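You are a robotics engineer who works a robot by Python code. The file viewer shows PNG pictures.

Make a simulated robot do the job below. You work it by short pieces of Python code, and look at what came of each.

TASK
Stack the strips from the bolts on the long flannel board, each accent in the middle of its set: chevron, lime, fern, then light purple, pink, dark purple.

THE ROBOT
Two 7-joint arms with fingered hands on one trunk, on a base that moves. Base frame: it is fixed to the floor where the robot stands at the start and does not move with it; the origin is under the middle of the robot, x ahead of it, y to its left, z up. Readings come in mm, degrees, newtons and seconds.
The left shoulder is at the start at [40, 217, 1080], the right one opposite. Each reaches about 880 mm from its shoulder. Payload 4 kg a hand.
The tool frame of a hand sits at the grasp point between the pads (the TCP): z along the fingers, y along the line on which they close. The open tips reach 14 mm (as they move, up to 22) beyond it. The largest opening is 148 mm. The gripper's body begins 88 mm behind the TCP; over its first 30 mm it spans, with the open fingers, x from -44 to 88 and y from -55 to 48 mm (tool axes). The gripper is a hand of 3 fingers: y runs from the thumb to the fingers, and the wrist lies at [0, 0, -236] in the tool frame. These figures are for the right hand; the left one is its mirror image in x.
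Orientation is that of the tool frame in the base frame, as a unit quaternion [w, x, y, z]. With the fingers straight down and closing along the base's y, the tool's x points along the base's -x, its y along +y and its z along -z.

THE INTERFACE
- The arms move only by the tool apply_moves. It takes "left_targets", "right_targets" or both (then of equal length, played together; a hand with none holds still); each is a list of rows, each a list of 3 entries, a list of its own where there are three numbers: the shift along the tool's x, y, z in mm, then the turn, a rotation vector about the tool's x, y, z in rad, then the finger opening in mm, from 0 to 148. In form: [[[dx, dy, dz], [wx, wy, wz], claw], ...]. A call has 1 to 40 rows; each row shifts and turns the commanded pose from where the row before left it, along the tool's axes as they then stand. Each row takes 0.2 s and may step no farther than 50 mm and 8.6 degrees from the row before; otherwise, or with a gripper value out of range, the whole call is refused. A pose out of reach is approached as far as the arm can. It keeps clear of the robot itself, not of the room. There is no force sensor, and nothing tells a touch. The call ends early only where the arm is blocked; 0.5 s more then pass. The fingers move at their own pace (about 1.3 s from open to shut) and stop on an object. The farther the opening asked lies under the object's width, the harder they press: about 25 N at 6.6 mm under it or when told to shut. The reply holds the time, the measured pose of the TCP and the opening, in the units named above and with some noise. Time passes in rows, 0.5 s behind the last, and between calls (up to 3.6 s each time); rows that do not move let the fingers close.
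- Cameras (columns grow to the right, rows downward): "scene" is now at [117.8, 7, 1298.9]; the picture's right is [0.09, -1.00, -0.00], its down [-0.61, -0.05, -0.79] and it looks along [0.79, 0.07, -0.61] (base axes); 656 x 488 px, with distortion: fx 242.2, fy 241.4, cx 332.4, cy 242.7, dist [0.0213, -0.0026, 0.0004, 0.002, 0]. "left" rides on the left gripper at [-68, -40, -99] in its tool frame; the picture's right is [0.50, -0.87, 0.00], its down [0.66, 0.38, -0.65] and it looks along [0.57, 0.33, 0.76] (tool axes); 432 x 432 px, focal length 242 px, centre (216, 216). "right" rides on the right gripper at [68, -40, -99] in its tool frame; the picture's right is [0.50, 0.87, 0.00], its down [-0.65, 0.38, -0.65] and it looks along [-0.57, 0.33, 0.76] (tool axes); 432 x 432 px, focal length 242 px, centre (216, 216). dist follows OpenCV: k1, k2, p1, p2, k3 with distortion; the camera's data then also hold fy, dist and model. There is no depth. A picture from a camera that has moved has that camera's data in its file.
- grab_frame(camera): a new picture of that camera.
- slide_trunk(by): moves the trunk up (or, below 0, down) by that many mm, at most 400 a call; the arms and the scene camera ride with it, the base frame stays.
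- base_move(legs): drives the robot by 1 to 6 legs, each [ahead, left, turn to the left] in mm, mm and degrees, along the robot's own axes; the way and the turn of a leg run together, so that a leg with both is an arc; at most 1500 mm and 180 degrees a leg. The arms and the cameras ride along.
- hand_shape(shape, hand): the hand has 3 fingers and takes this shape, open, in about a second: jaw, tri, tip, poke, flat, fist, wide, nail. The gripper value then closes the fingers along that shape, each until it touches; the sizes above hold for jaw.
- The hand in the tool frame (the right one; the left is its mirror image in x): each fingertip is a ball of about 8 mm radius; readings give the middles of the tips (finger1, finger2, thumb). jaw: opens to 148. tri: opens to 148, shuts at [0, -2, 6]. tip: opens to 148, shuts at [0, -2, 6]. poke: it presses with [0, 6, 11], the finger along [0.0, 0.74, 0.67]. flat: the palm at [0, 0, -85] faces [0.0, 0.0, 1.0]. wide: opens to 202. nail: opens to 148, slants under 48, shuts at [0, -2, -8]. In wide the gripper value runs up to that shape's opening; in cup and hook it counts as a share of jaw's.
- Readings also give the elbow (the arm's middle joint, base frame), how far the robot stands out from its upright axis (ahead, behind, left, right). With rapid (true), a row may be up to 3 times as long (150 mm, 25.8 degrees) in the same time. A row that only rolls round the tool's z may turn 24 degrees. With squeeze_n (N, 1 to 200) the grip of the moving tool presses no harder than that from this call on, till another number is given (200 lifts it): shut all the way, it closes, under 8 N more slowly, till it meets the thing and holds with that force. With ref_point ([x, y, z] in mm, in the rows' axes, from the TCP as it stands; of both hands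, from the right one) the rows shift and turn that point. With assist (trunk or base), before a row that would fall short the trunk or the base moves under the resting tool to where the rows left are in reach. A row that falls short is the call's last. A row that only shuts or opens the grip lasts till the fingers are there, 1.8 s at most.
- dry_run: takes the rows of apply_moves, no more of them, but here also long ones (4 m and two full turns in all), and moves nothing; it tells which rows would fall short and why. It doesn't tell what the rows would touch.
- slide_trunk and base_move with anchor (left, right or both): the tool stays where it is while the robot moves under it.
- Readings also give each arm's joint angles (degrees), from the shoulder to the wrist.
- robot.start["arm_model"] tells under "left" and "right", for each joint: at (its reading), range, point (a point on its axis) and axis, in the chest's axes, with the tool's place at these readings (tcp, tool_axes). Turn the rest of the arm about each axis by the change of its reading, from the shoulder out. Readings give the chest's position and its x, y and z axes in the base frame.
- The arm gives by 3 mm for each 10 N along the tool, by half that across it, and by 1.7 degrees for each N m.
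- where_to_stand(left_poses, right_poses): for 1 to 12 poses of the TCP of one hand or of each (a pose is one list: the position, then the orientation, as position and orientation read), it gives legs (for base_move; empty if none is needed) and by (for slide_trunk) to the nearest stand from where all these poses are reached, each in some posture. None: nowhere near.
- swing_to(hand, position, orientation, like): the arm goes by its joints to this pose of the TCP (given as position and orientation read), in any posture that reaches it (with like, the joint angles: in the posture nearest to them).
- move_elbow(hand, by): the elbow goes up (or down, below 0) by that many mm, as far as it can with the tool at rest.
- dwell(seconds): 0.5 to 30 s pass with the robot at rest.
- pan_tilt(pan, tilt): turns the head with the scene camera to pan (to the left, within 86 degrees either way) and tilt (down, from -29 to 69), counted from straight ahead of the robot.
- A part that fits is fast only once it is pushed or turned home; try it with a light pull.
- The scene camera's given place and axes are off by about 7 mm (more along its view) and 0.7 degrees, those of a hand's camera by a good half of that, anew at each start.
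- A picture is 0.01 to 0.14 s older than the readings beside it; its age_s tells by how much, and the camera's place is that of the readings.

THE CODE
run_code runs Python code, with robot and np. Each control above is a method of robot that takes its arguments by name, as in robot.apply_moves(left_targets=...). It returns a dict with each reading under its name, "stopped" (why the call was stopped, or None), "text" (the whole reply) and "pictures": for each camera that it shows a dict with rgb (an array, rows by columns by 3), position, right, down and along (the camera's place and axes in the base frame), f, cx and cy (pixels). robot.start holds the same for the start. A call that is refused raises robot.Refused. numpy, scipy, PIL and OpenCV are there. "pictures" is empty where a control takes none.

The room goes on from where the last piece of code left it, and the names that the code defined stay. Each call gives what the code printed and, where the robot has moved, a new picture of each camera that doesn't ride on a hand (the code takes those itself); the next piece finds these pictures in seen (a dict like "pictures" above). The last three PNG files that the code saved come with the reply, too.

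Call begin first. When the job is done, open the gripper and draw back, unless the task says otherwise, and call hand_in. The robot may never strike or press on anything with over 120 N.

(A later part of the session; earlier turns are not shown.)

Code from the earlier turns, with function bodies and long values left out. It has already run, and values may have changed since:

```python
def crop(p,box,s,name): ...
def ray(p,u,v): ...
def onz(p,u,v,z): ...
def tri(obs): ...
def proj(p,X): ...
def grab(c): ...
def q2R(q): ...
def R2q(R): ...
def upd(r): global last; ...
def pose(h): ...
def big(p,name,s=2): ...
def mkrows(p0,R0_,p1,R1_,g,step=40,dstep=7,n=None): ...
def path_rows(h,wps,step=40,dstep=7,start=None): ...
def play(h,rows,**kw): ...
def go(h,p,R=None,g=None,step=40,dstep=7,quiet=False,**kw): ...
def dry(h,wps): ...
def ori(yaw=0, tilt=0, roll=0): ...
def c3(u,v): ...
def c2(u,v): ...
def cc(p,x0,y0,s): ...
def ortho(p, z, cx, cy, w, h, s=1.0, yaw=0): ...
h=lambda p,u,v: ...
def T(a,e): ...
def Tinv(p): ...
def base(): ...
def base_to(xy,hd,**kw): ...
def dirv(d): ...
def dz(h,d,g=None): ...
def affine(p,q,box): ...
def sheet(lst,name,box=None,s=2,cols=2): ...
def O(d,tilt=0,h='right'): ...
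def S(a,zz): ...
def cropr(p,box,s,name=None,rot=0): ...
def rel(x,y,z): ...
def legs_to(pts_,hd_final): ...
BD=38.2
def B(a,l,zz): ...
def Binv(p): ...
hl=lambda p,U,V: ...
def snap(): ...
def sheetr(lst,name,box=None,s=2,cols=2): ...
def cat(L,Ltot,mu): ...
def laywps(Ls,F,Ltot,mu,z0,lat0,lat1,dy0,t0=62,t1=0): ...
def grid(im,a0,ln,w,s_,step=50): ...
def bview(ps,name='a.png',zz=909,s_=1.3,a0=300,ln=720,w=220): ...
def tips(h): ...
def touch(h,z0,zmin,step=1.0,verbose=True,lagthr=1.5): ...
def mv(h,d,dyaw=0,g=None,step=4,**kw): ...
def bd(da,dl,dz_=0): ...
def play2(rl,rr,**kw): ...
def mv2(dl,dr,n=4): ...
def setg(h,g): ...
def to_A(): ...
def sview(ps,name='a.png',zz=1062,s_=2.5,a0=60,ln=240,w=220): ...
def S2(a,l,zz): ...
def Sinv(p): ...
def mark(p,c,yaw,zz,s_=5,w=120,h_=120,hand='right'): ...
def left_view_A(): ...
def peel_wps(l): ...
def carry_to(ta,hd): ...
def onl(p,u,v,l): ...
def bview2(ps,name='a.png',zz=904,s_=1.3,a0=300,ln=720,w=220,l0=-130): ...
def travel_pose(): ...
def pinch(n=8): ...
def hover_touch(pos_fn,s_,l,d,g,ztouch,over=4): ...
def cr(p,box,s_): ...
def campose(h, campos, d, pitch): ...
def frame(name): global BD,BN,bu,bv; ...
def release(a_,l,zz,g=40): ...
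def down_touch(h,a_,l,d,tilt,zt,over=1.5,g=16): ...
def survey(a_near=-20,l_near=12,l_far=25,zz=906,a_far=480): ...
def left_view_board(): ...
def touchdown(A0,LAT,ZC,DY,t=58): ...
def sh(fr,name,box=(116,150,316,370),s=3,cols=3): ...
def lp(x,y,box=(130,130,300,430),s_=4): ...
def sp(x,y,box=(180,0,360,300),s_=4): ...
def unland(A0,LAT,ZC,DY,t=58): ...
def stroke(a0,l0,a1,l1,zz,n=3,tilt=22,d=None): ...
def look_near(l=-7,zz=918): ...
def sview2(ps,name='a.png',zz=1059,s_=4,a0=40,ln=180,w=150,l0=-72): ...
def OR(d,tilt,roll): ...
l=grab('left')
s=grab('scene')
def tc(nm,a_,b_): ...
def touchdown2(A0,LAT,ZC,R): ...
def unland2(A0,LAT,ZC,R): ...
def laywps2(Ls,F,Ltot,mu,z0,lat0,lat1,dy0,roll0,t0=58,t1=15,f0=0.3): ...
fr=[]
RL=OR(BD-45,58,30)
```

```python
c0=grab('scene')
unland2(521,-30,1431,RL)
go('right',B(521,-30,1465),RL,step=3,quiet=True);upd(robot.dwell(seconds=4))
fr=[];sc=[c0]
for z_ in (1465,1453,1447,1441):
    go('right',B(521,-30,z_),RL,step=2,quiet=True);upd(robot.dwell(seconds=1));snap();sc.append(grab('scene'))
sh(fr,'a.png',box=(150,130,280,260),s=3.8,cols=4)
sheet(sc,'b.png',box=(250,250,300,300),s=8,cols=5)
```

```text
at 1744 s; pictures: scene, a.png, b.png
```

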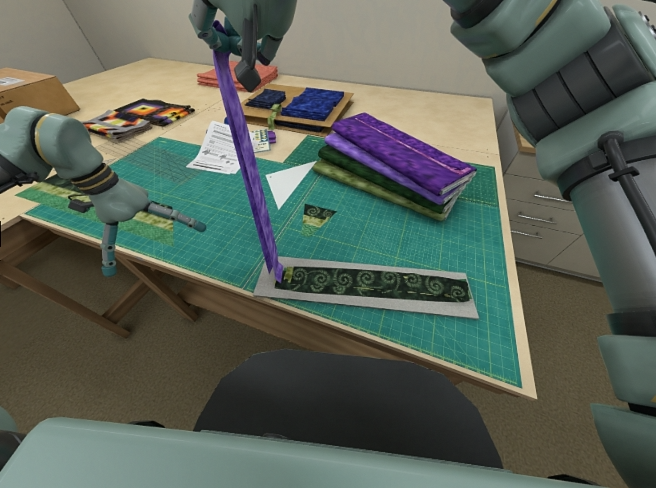

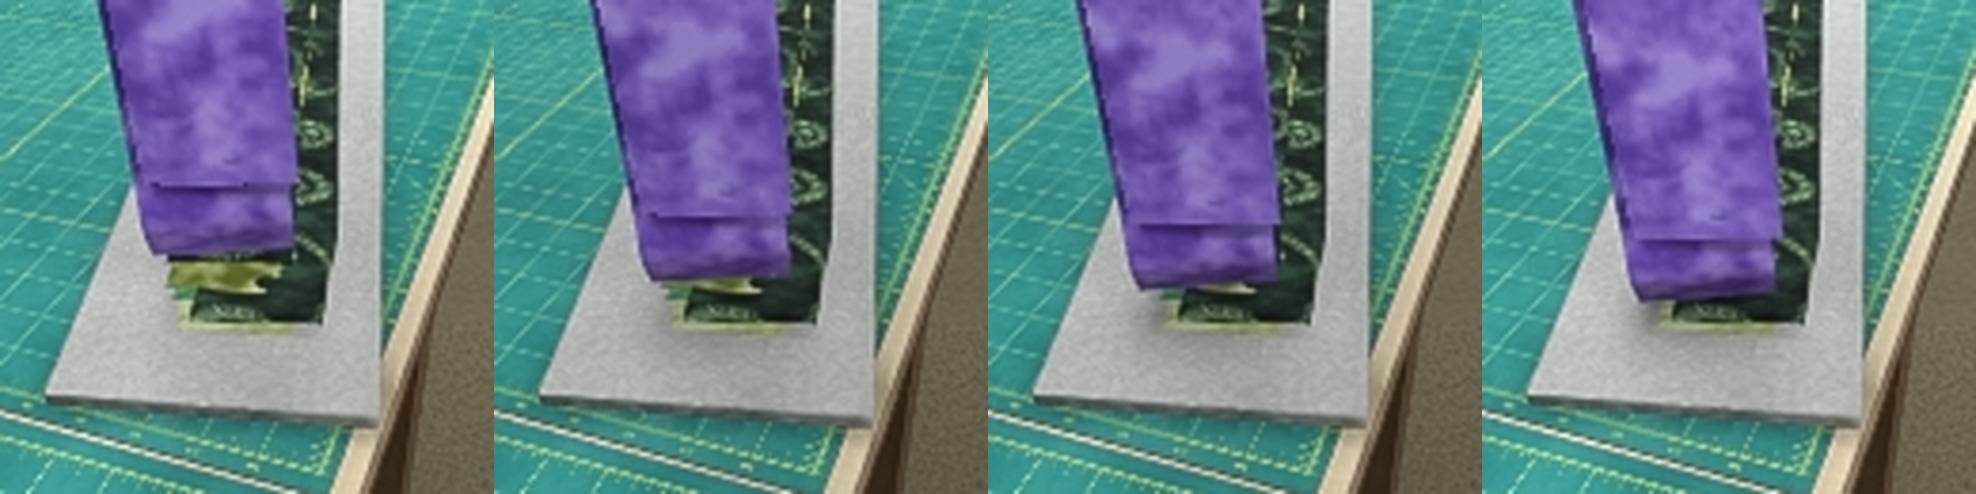

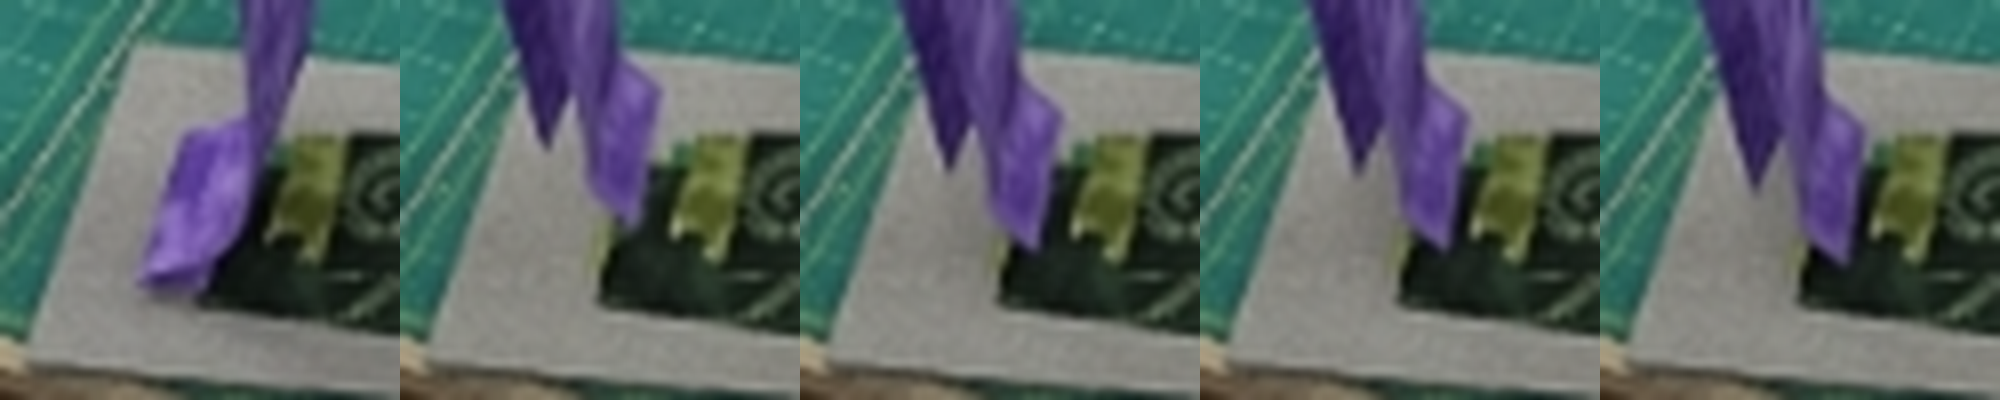

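```python
dry('left',[(B(815,40,1090),O(BD+187,10,'left'))]);dry('right',[(B(606,-30,1460),RL),(B(606,-30,1420),RL)])
go('left',B(810,40,1090),O(BD+187,10,'left'))
go('right',B(521,-30,1460),RL,step=4,quiet=True)
go('right',B(606,-30,1460),RL,step=4,quiet=True);upd(robot.dwell(seconds=3))
fr=[];sc=[]
for a_,z_ in ((606,1432),(606,1425),(585,1424)):
    go('right',B(a_,-30,z_),RL,step=2,quiet=True);upd(robot.dwell(seconds=1));snap();sc.append(grab('scene'))
sh(fr,'a.png',box=(150,130,280,260),s=5,cols=3)
sheet(sc,'b.png',box=(225,245,295,305),s=9,cols=3)
```

```text
every row is in reach
left fingertips at the last pose, as now bent (base frame): [[1103.0, 606.0, 1092.0], [1057.0, 425.0, 1119.0], [1238.0, 473.0, 1094.0]]
every row is in reach
right fingertips at the last pose, as now bent (base frame): [[1015.0, 322.0, 1417.0], [1015.0, 307.0, 1423.0], [1010.0, 311.0, 1414.0]]
left at [1127.1  496.8 1090.6] err [-1.   1.5  0.6] ang 0.5 open 200.9
at 1764 s; pictures: scene, a.png, b.png
```

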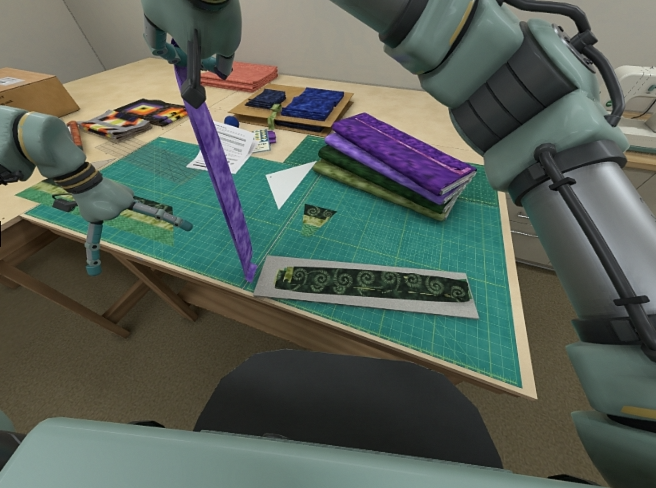

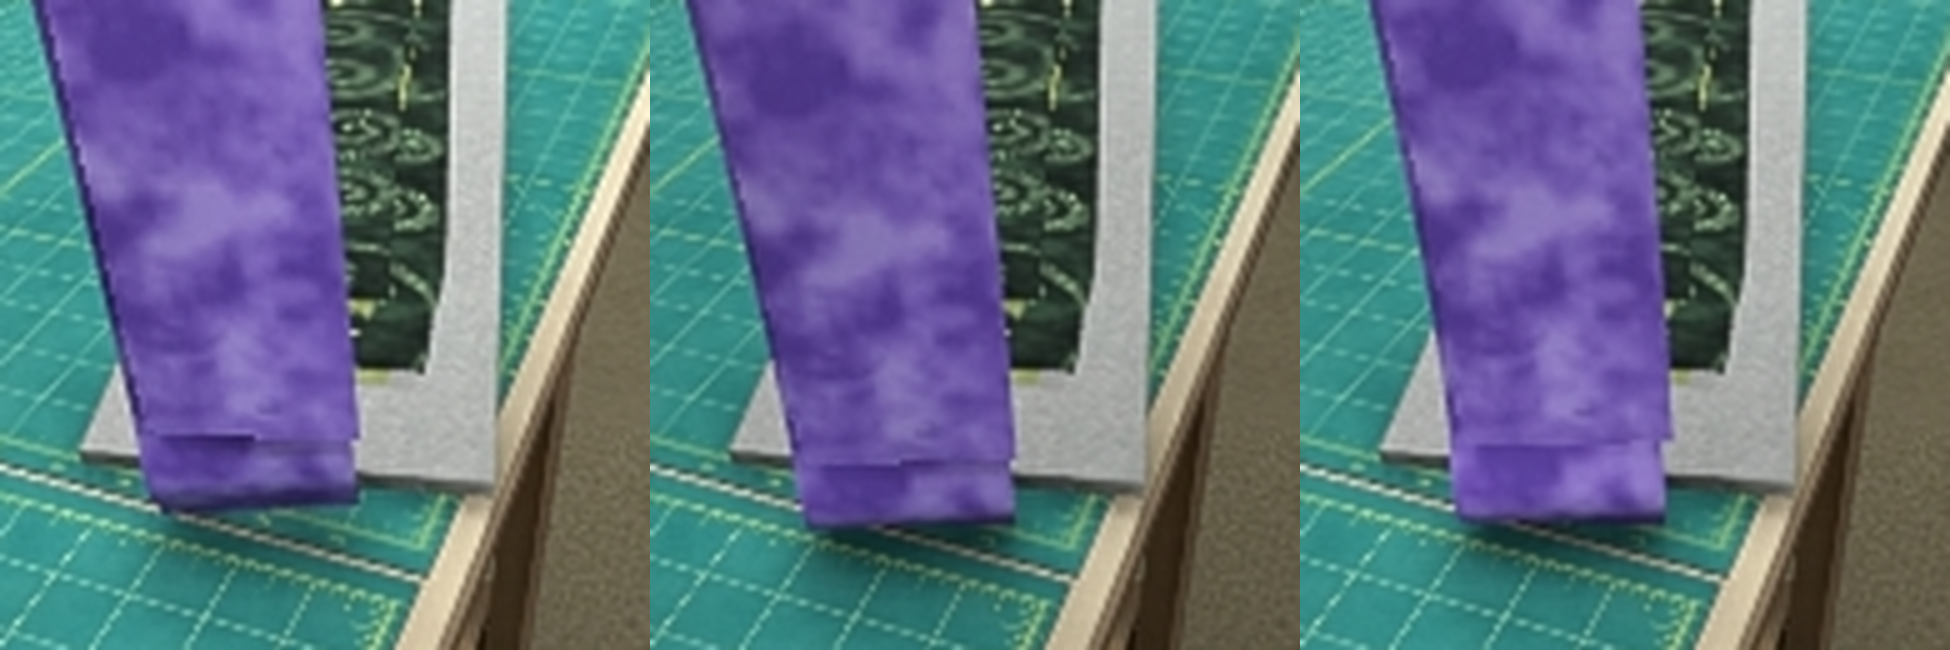

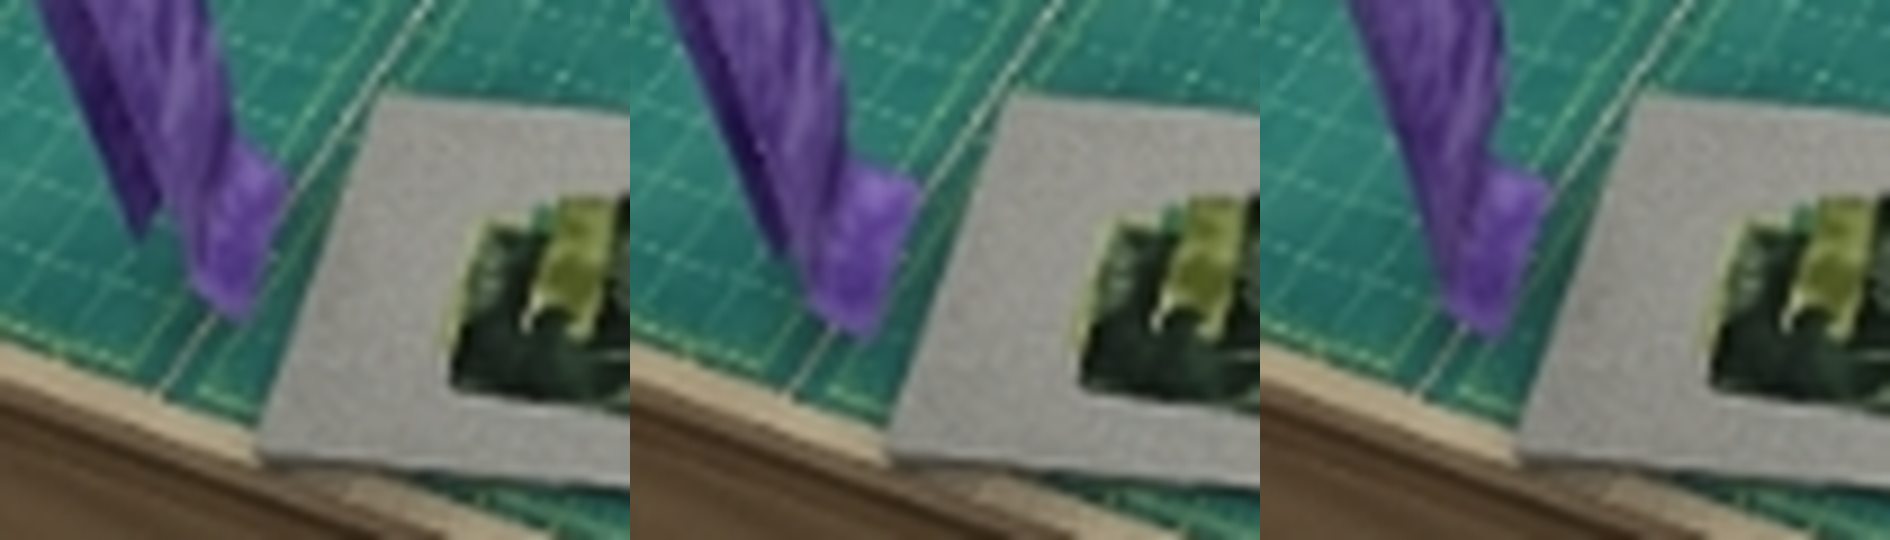

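```python
fr=[];sc=[]
for a_,z_ in ((555,1427),(530,1426),(505,1423)):
    go('right',B(a_,-30,z_),RL,step=3,quiet=True);upd(robot.dwell(seconds=0.5));snap();sc.append(grab('scene'))
sh(fr,'a.png',box=(150,130,280,260),s=5,cols=3)
sheet(sc,'b.png',box=(225,245,295,305),s=9,cols=3)
```

```text
at 1773 s; pictures: scene, a.png, b.png
```

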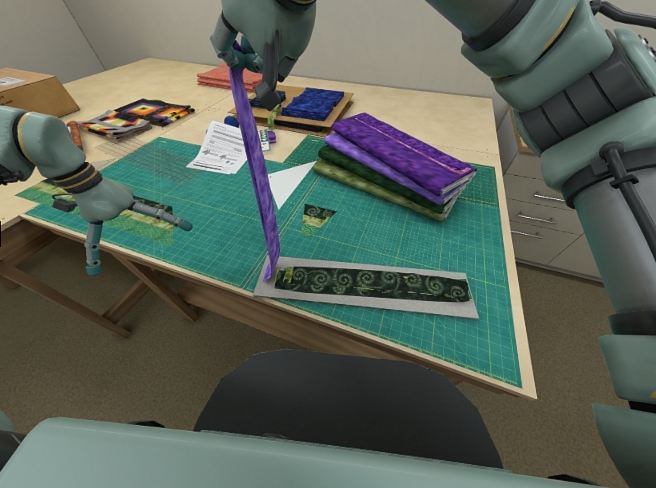

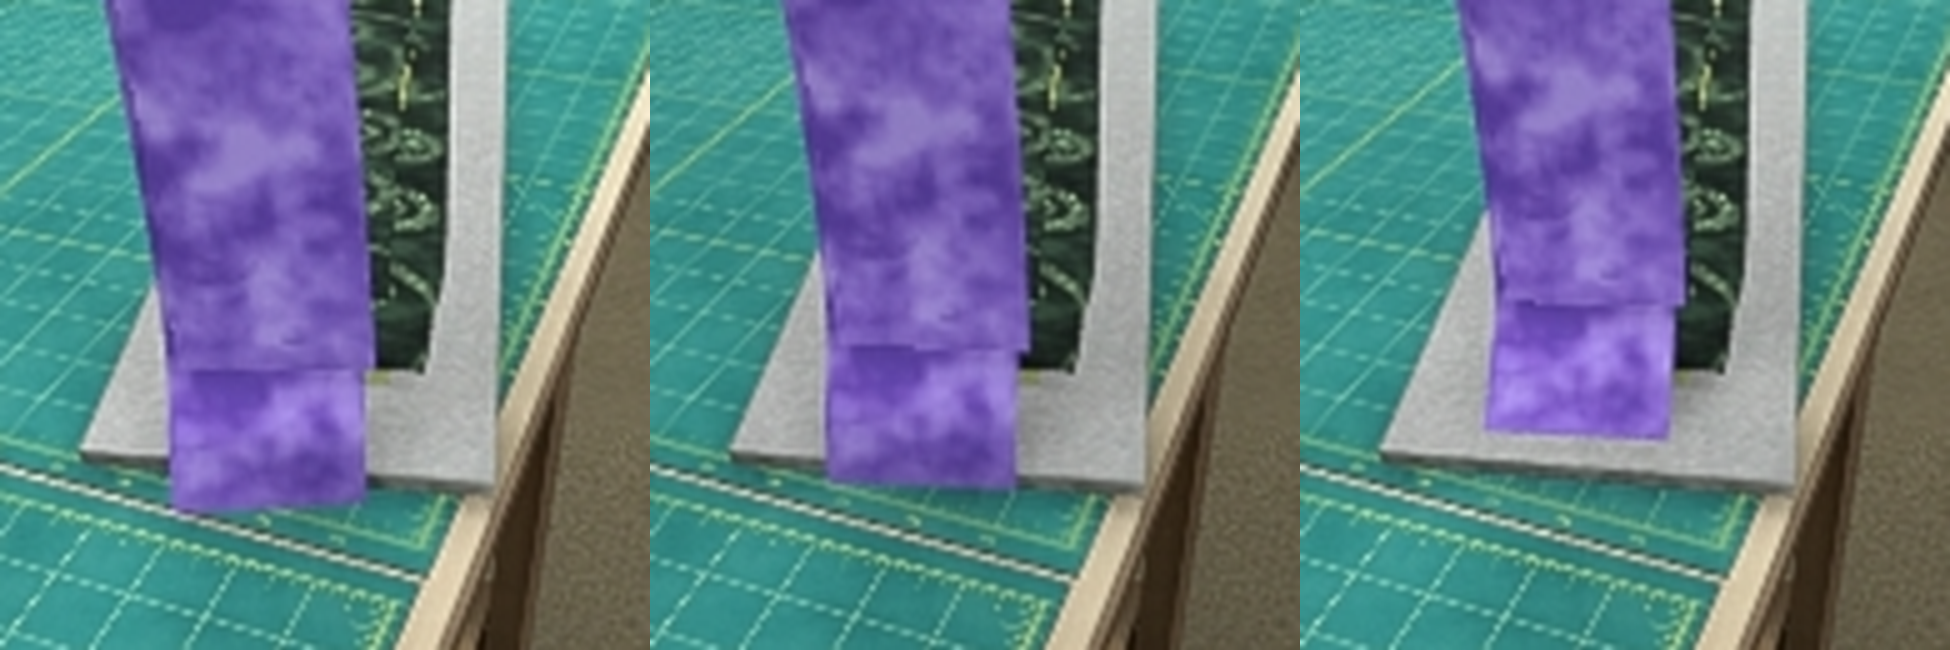

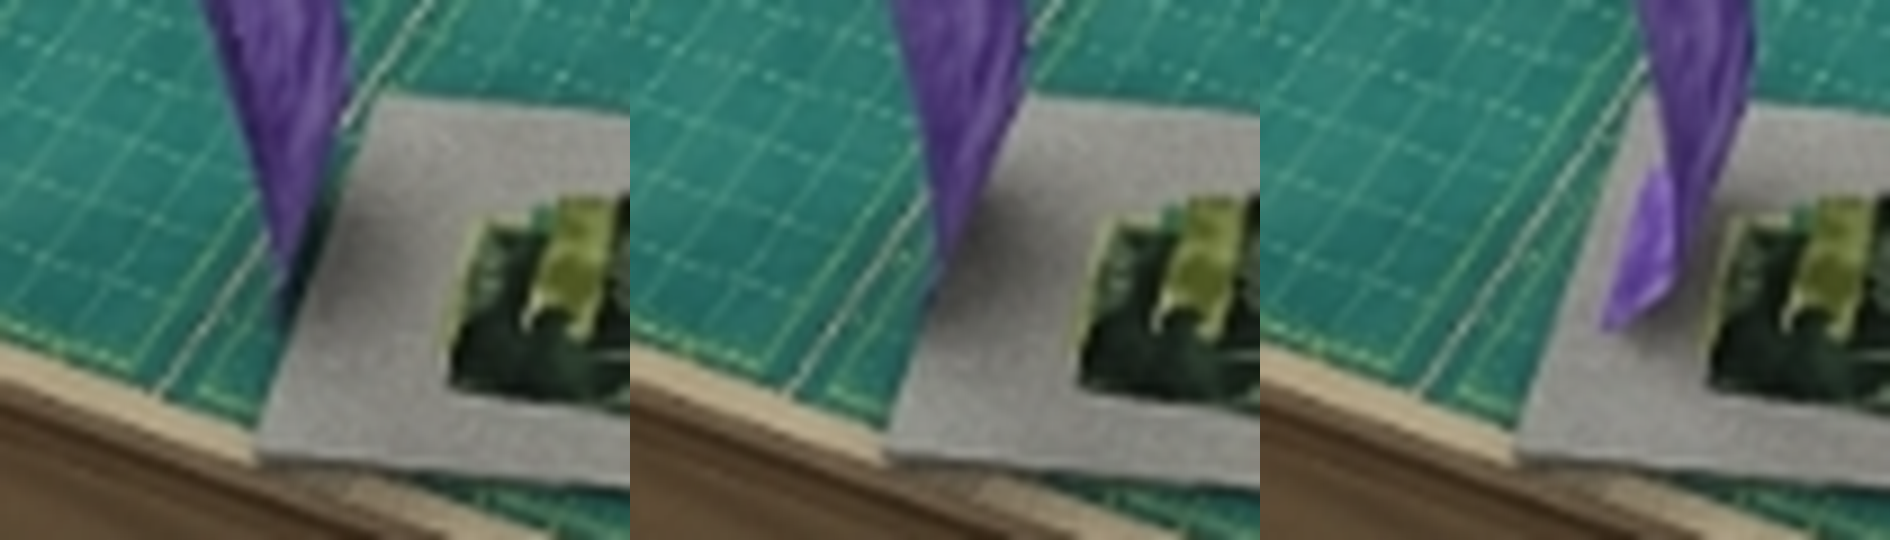

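```python
fr=[];sc=[]
go('right',B(479,-29,1423),RL,step=3,quiet=True);upd(robot.dwell(seconds=0.5));snap();sc.append(grab('scene'))
bview([fr[-1],sc[-1]],'c.png',zz=912,s_=2.5,a0=500,ln=260,w=200)
sh(fr,'a.png',box=(150,130,280,260),s=5,cols=1)
sheet(sc,'b.png',box=(235,245,305,305),s=9,cols=1)
for p_,R_ in laywps2([20,30,50,75,100,125,150],560,533,0.6,913,-29,-15,-45,30): print(Binv(p_))
```

```text
[ 486.6  -27.1 1414.1]
[ 457.6  -26.3 1398.3]
[ 405.8  -25.  1366.9]
[ 349.3  -23.5 1328.2]
[ 299.5  -22.2 1290.1]
[ 255.4  -21.  1252.8]
[ 216.1  -20.  1216.4]
at 1776 s; pictures: scene, c.png, a.png, b.png
```

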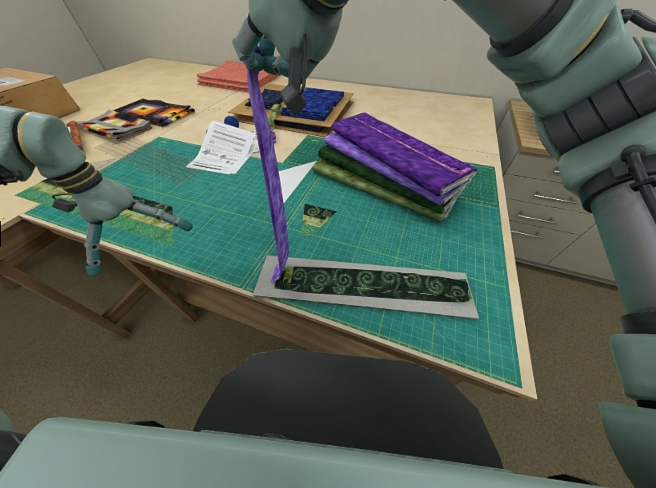

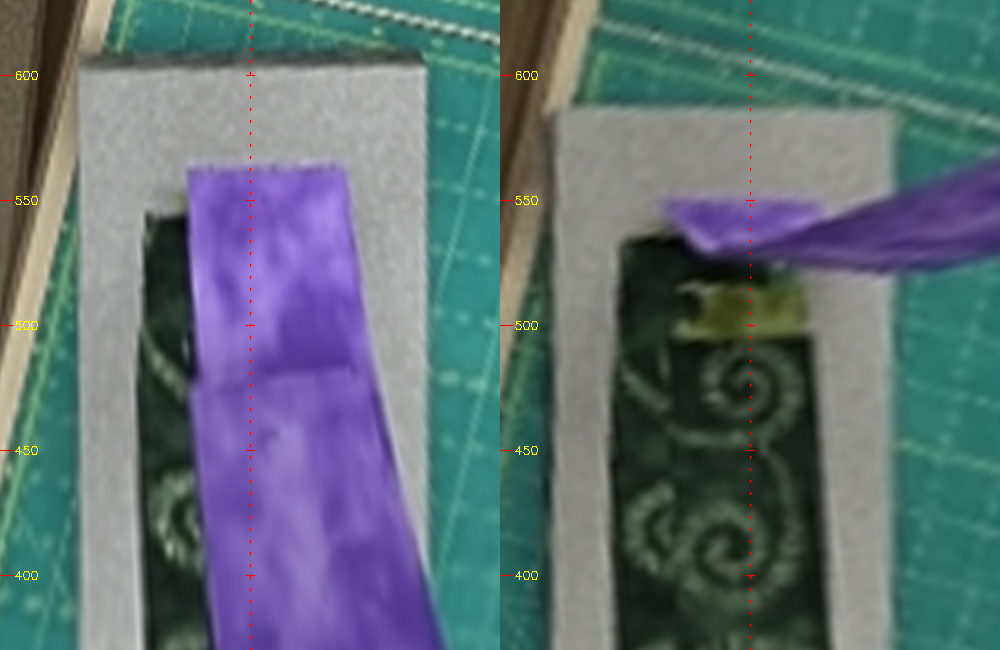

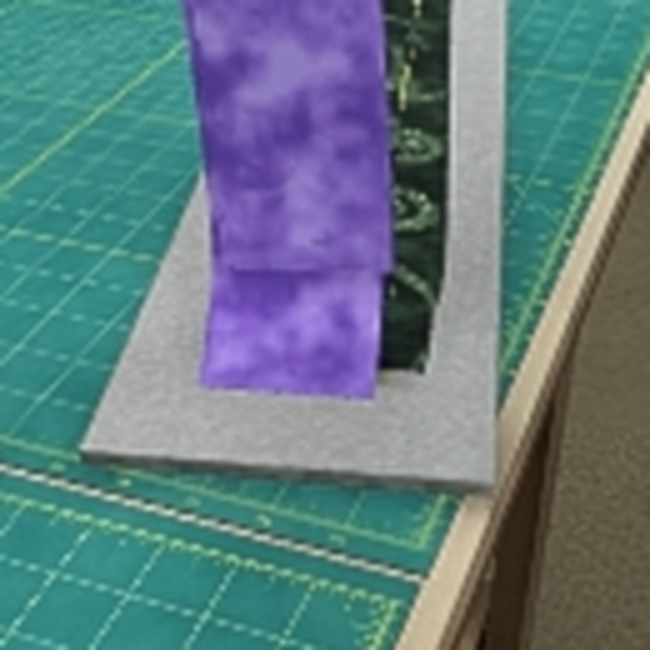

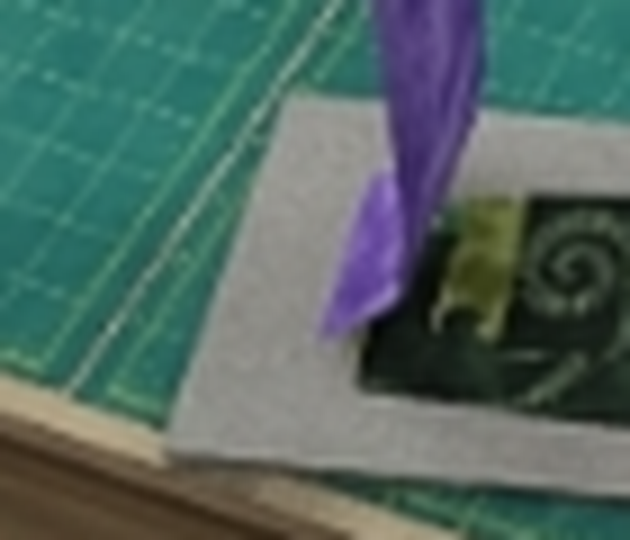

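```python
fr=[]
go('right',B(475,-13,1423),RL,step=2,quiet=True);upd(robot.dwell(seconds=0.5));snap()
w=laywps2([30,50,75,100,125,150],556,535,0.65,913,-14,-12,-45,30)
for k in (slice(0,2),slice(2,4),slice(4,6)):
    play('right',path_rows('right',w[k],step=6,dstep=2));snap()
sh(fr,'a.png',box=(130,80,300,260),s=2.9,cols=4)
bview([fr[0],fr[-1],grab('scene')],'b.png',zz=913,s_=2,a0=430,ln=400,w=200)
```

```text
at 1793 s; pictures: scene, a.png, b.png
```

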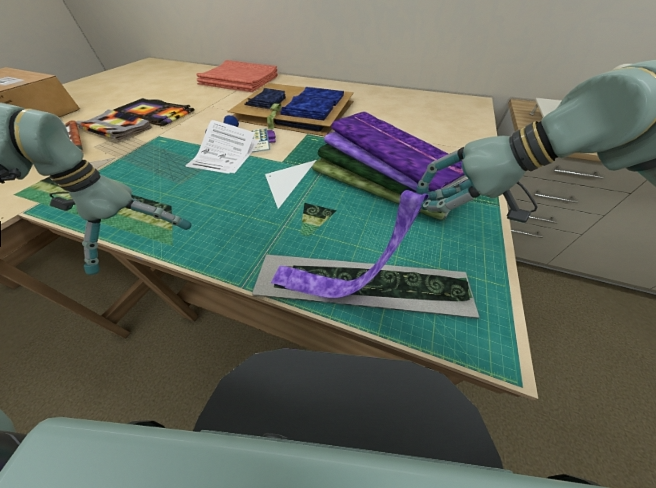

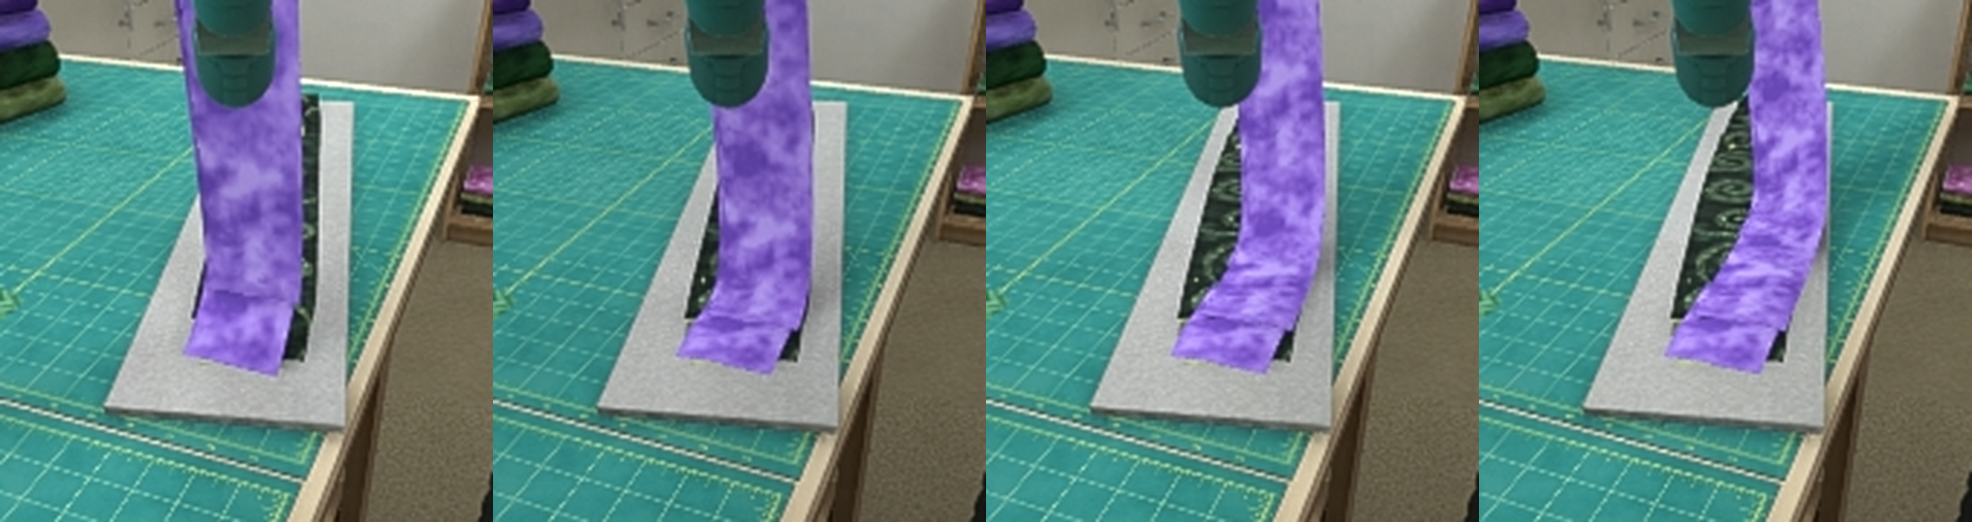

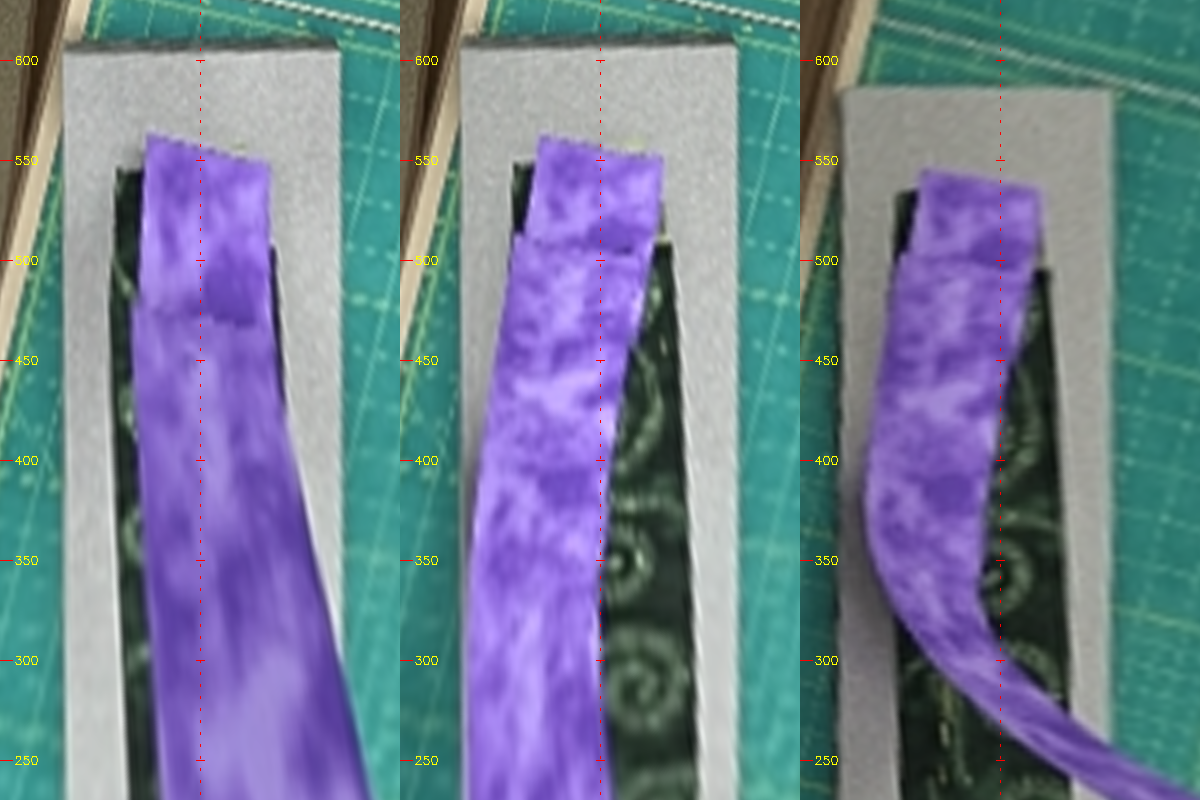

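```python
wb=laywps2([125,100,75,50,30],556,535,0.45,913,-14,-12,-45,30)
play('right',path_rows('right',wb,step=8,dstep=2))
for a_,z_ in ((500,1430),(522,1450),(530,1470)): go('right',B(a_,-16,z_),RL,step=4,quiet=True)
go('right',B(562,-21,1465),RL,step=3,quiet=True);upd(robot.dwell(seconds=5))
fr=[];sc=[]
snap();sc.append(grab('scene'))
for a_,z_ in ((560,1448),(550,1440),(530,1436)):
    go('right',B(a_,-21,z_),RL,step=2,quiet=True);upd(robot.dwell(seconds=0.5));snap();sc.append(grab('scene'))
sh(fr,'a.png',box=(150,130,280,260),s=3.8,cols=4)
sheet(sc,'b.png',box=(235,245,305,305),s=7,cols=4)
```

```text
at 1824 s; pictures: scene, a.png, b.png
```

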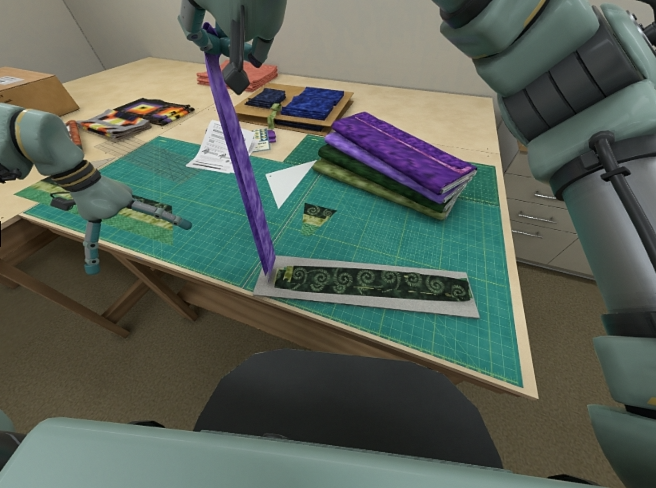

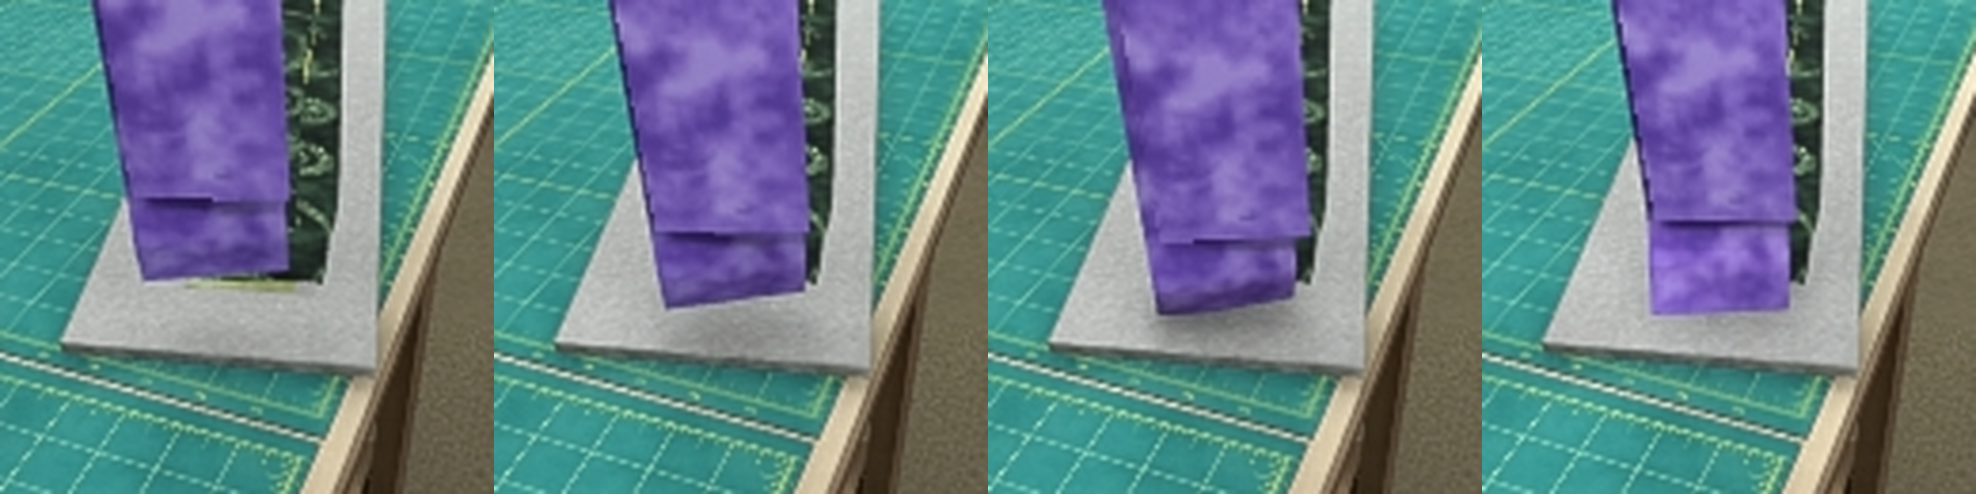

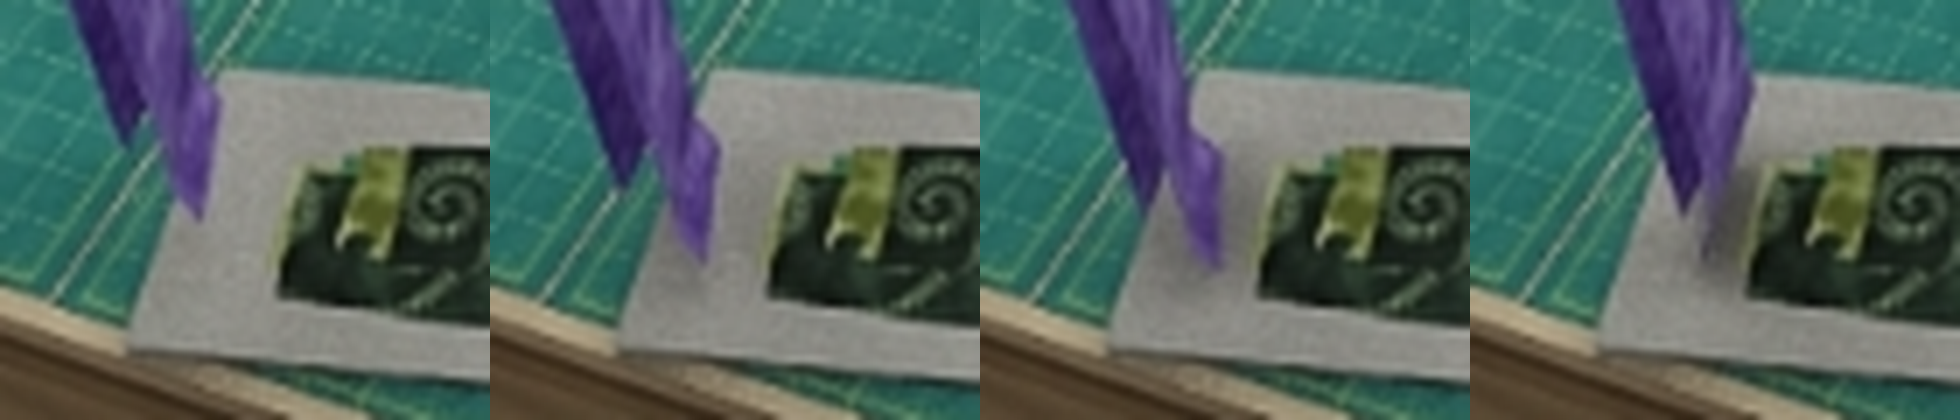

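```python
fr=[];sc=[]
for a_,z_ in ((505,1430),(488,1425),(476,1423)):
    go('right',B(a_,-21,z_),RL,step=2,quiet=True);upd(robot.dwell(seconds=0.5));snap();sc.append(grab('scene'))
bview(fr,'c.png',zz=912,s_=2.5,a0=500,ln=260,w=200)
sheet(sc,'b.png',box=(235,245,305,305),s=7,cols=3)
```

```text
at 1833 s; pictures: scene, c.png, b.png
```

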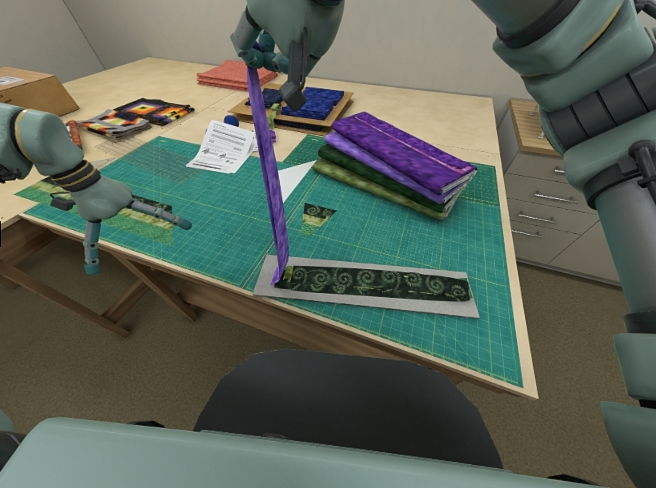

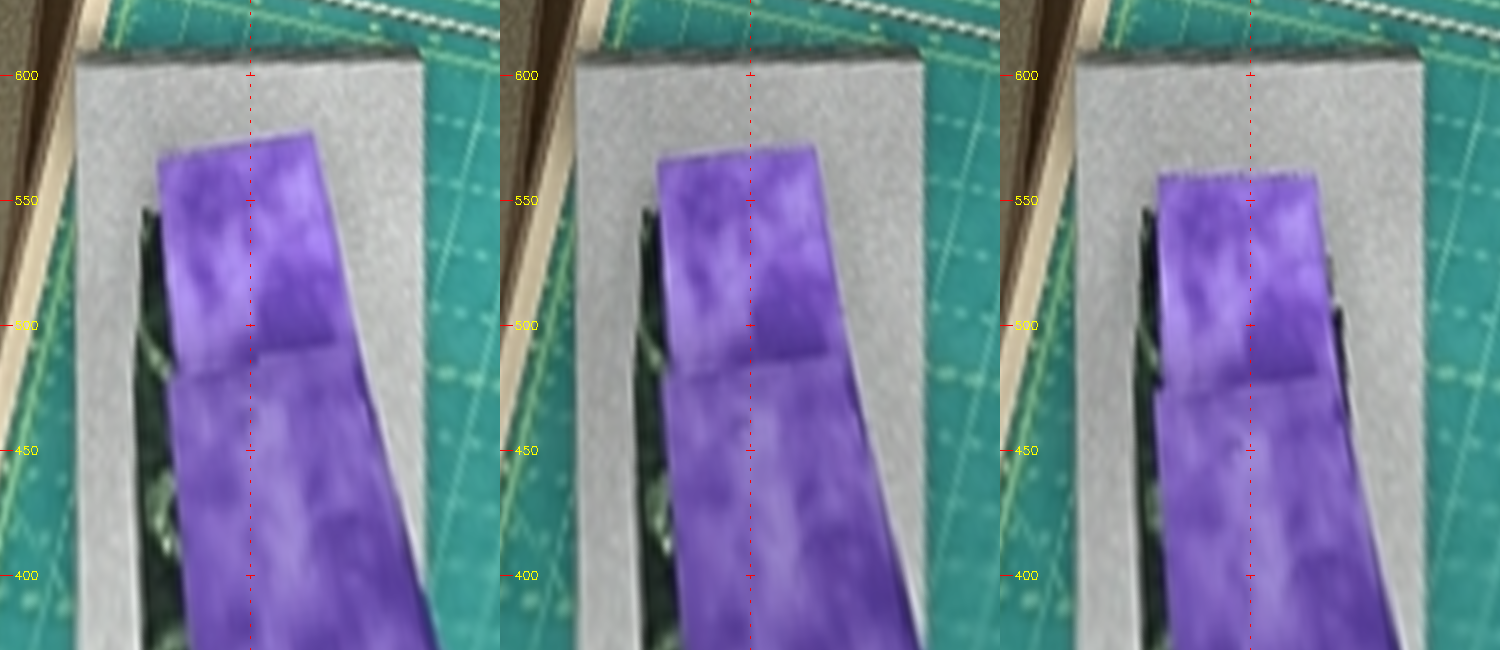

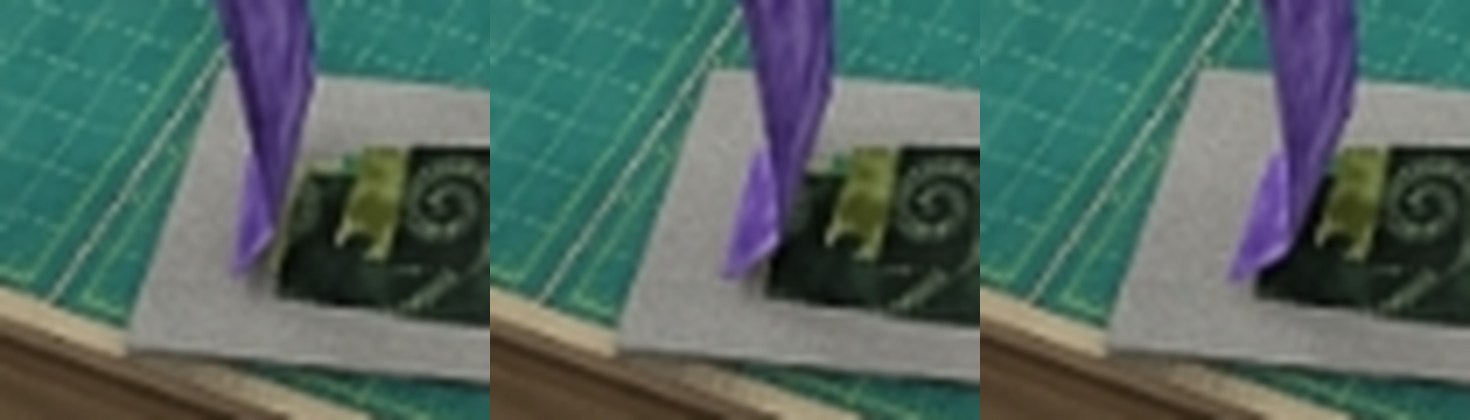

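```python
fr=[]
w=laywps2([30,50,75,100,125,150],559,535,0.55,913,-23,-27,-45,30,f0=0.6)
for k in (slice(0,2),slice(2,4),slice(4,6)):
    play('right',path_rows('right',w[k],step=6,dstep=2));snap()
sh(fr,'a.png',box=(130,80,300,260),s=2.9,cols=3)
bview([fr[1],fr[-1],grab('scene')],'b.png',zz=913,s_=2,a0=430,ln=400,w=200)
```

```text
at 1845 s; pictures: scene, a.png, b.png
```

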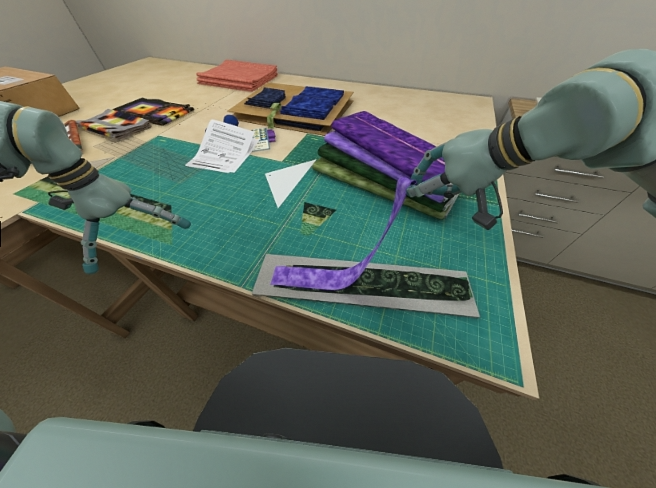

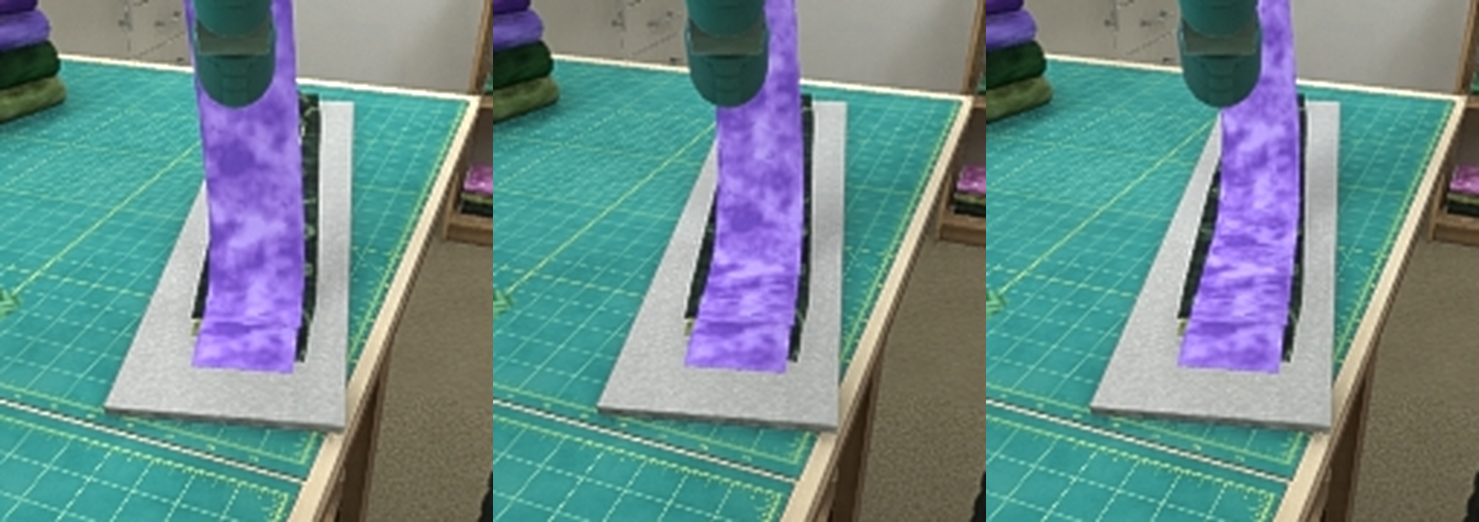

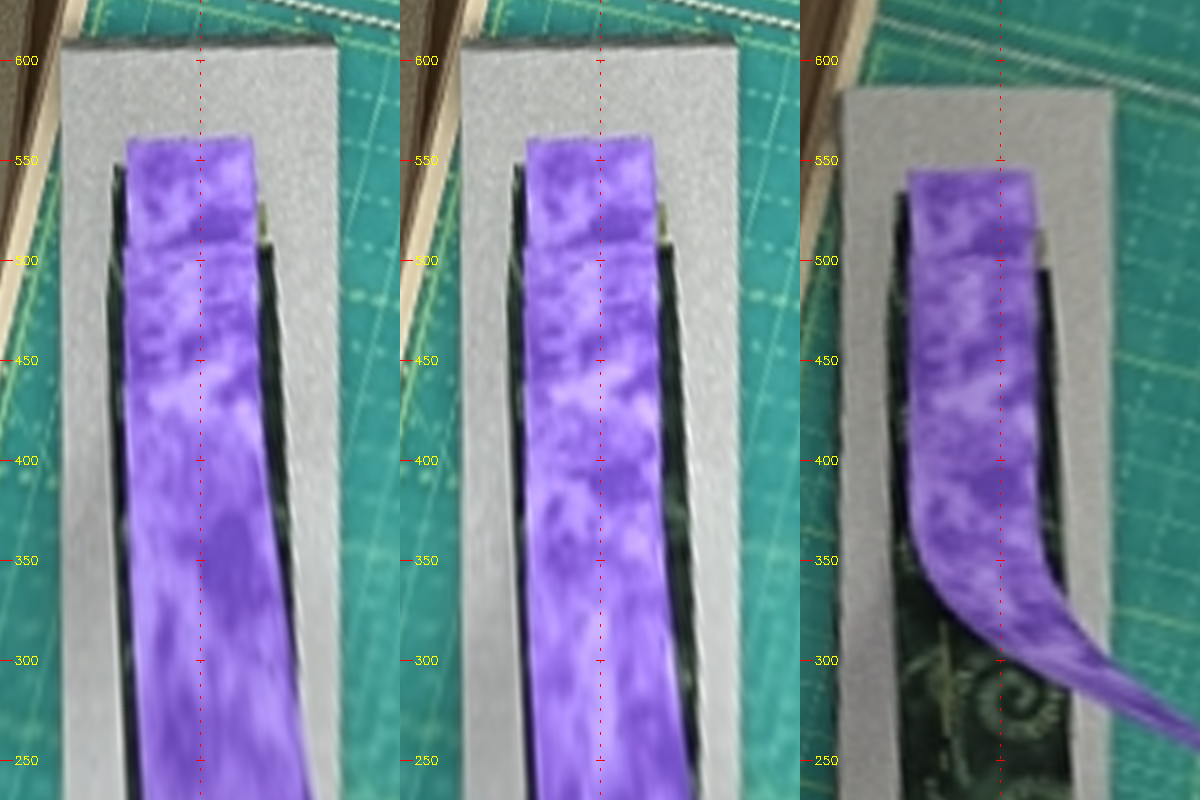

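```python
w=laywps2([200,250,300,350],557,526,0.45,922,-30,-22,-45,30,f0=0.6)
for p_,R_ in w: print(Binv(p_))
fr=[];rr=[];sc=[]
for k in (slice(0,2),slice(2,3),slice(3,4)):
    play('right',path_rows('right',w[k],step=6,dstep=2));snap();rr.append(grab('right'));sc.append(grab('scene'))
sh(rr,'a.png',box=(116,100,316,400),s=3,cols=3)
bview([fr[-1],sc[-1]],'b.png',zz=913)
sheet(sc,'c.png',box=(360,200,500,320),s=4.5,cols=3)
```

```text
[ 177.1  -24.2 1170.2]
[ 123.7  -23.4 1107.5]
[  83.2  -22.8 1050.3]
[  55.5  -22.4 1000.7]
at 1857 s; pictures: scene, a.png, b.png, c.png
```

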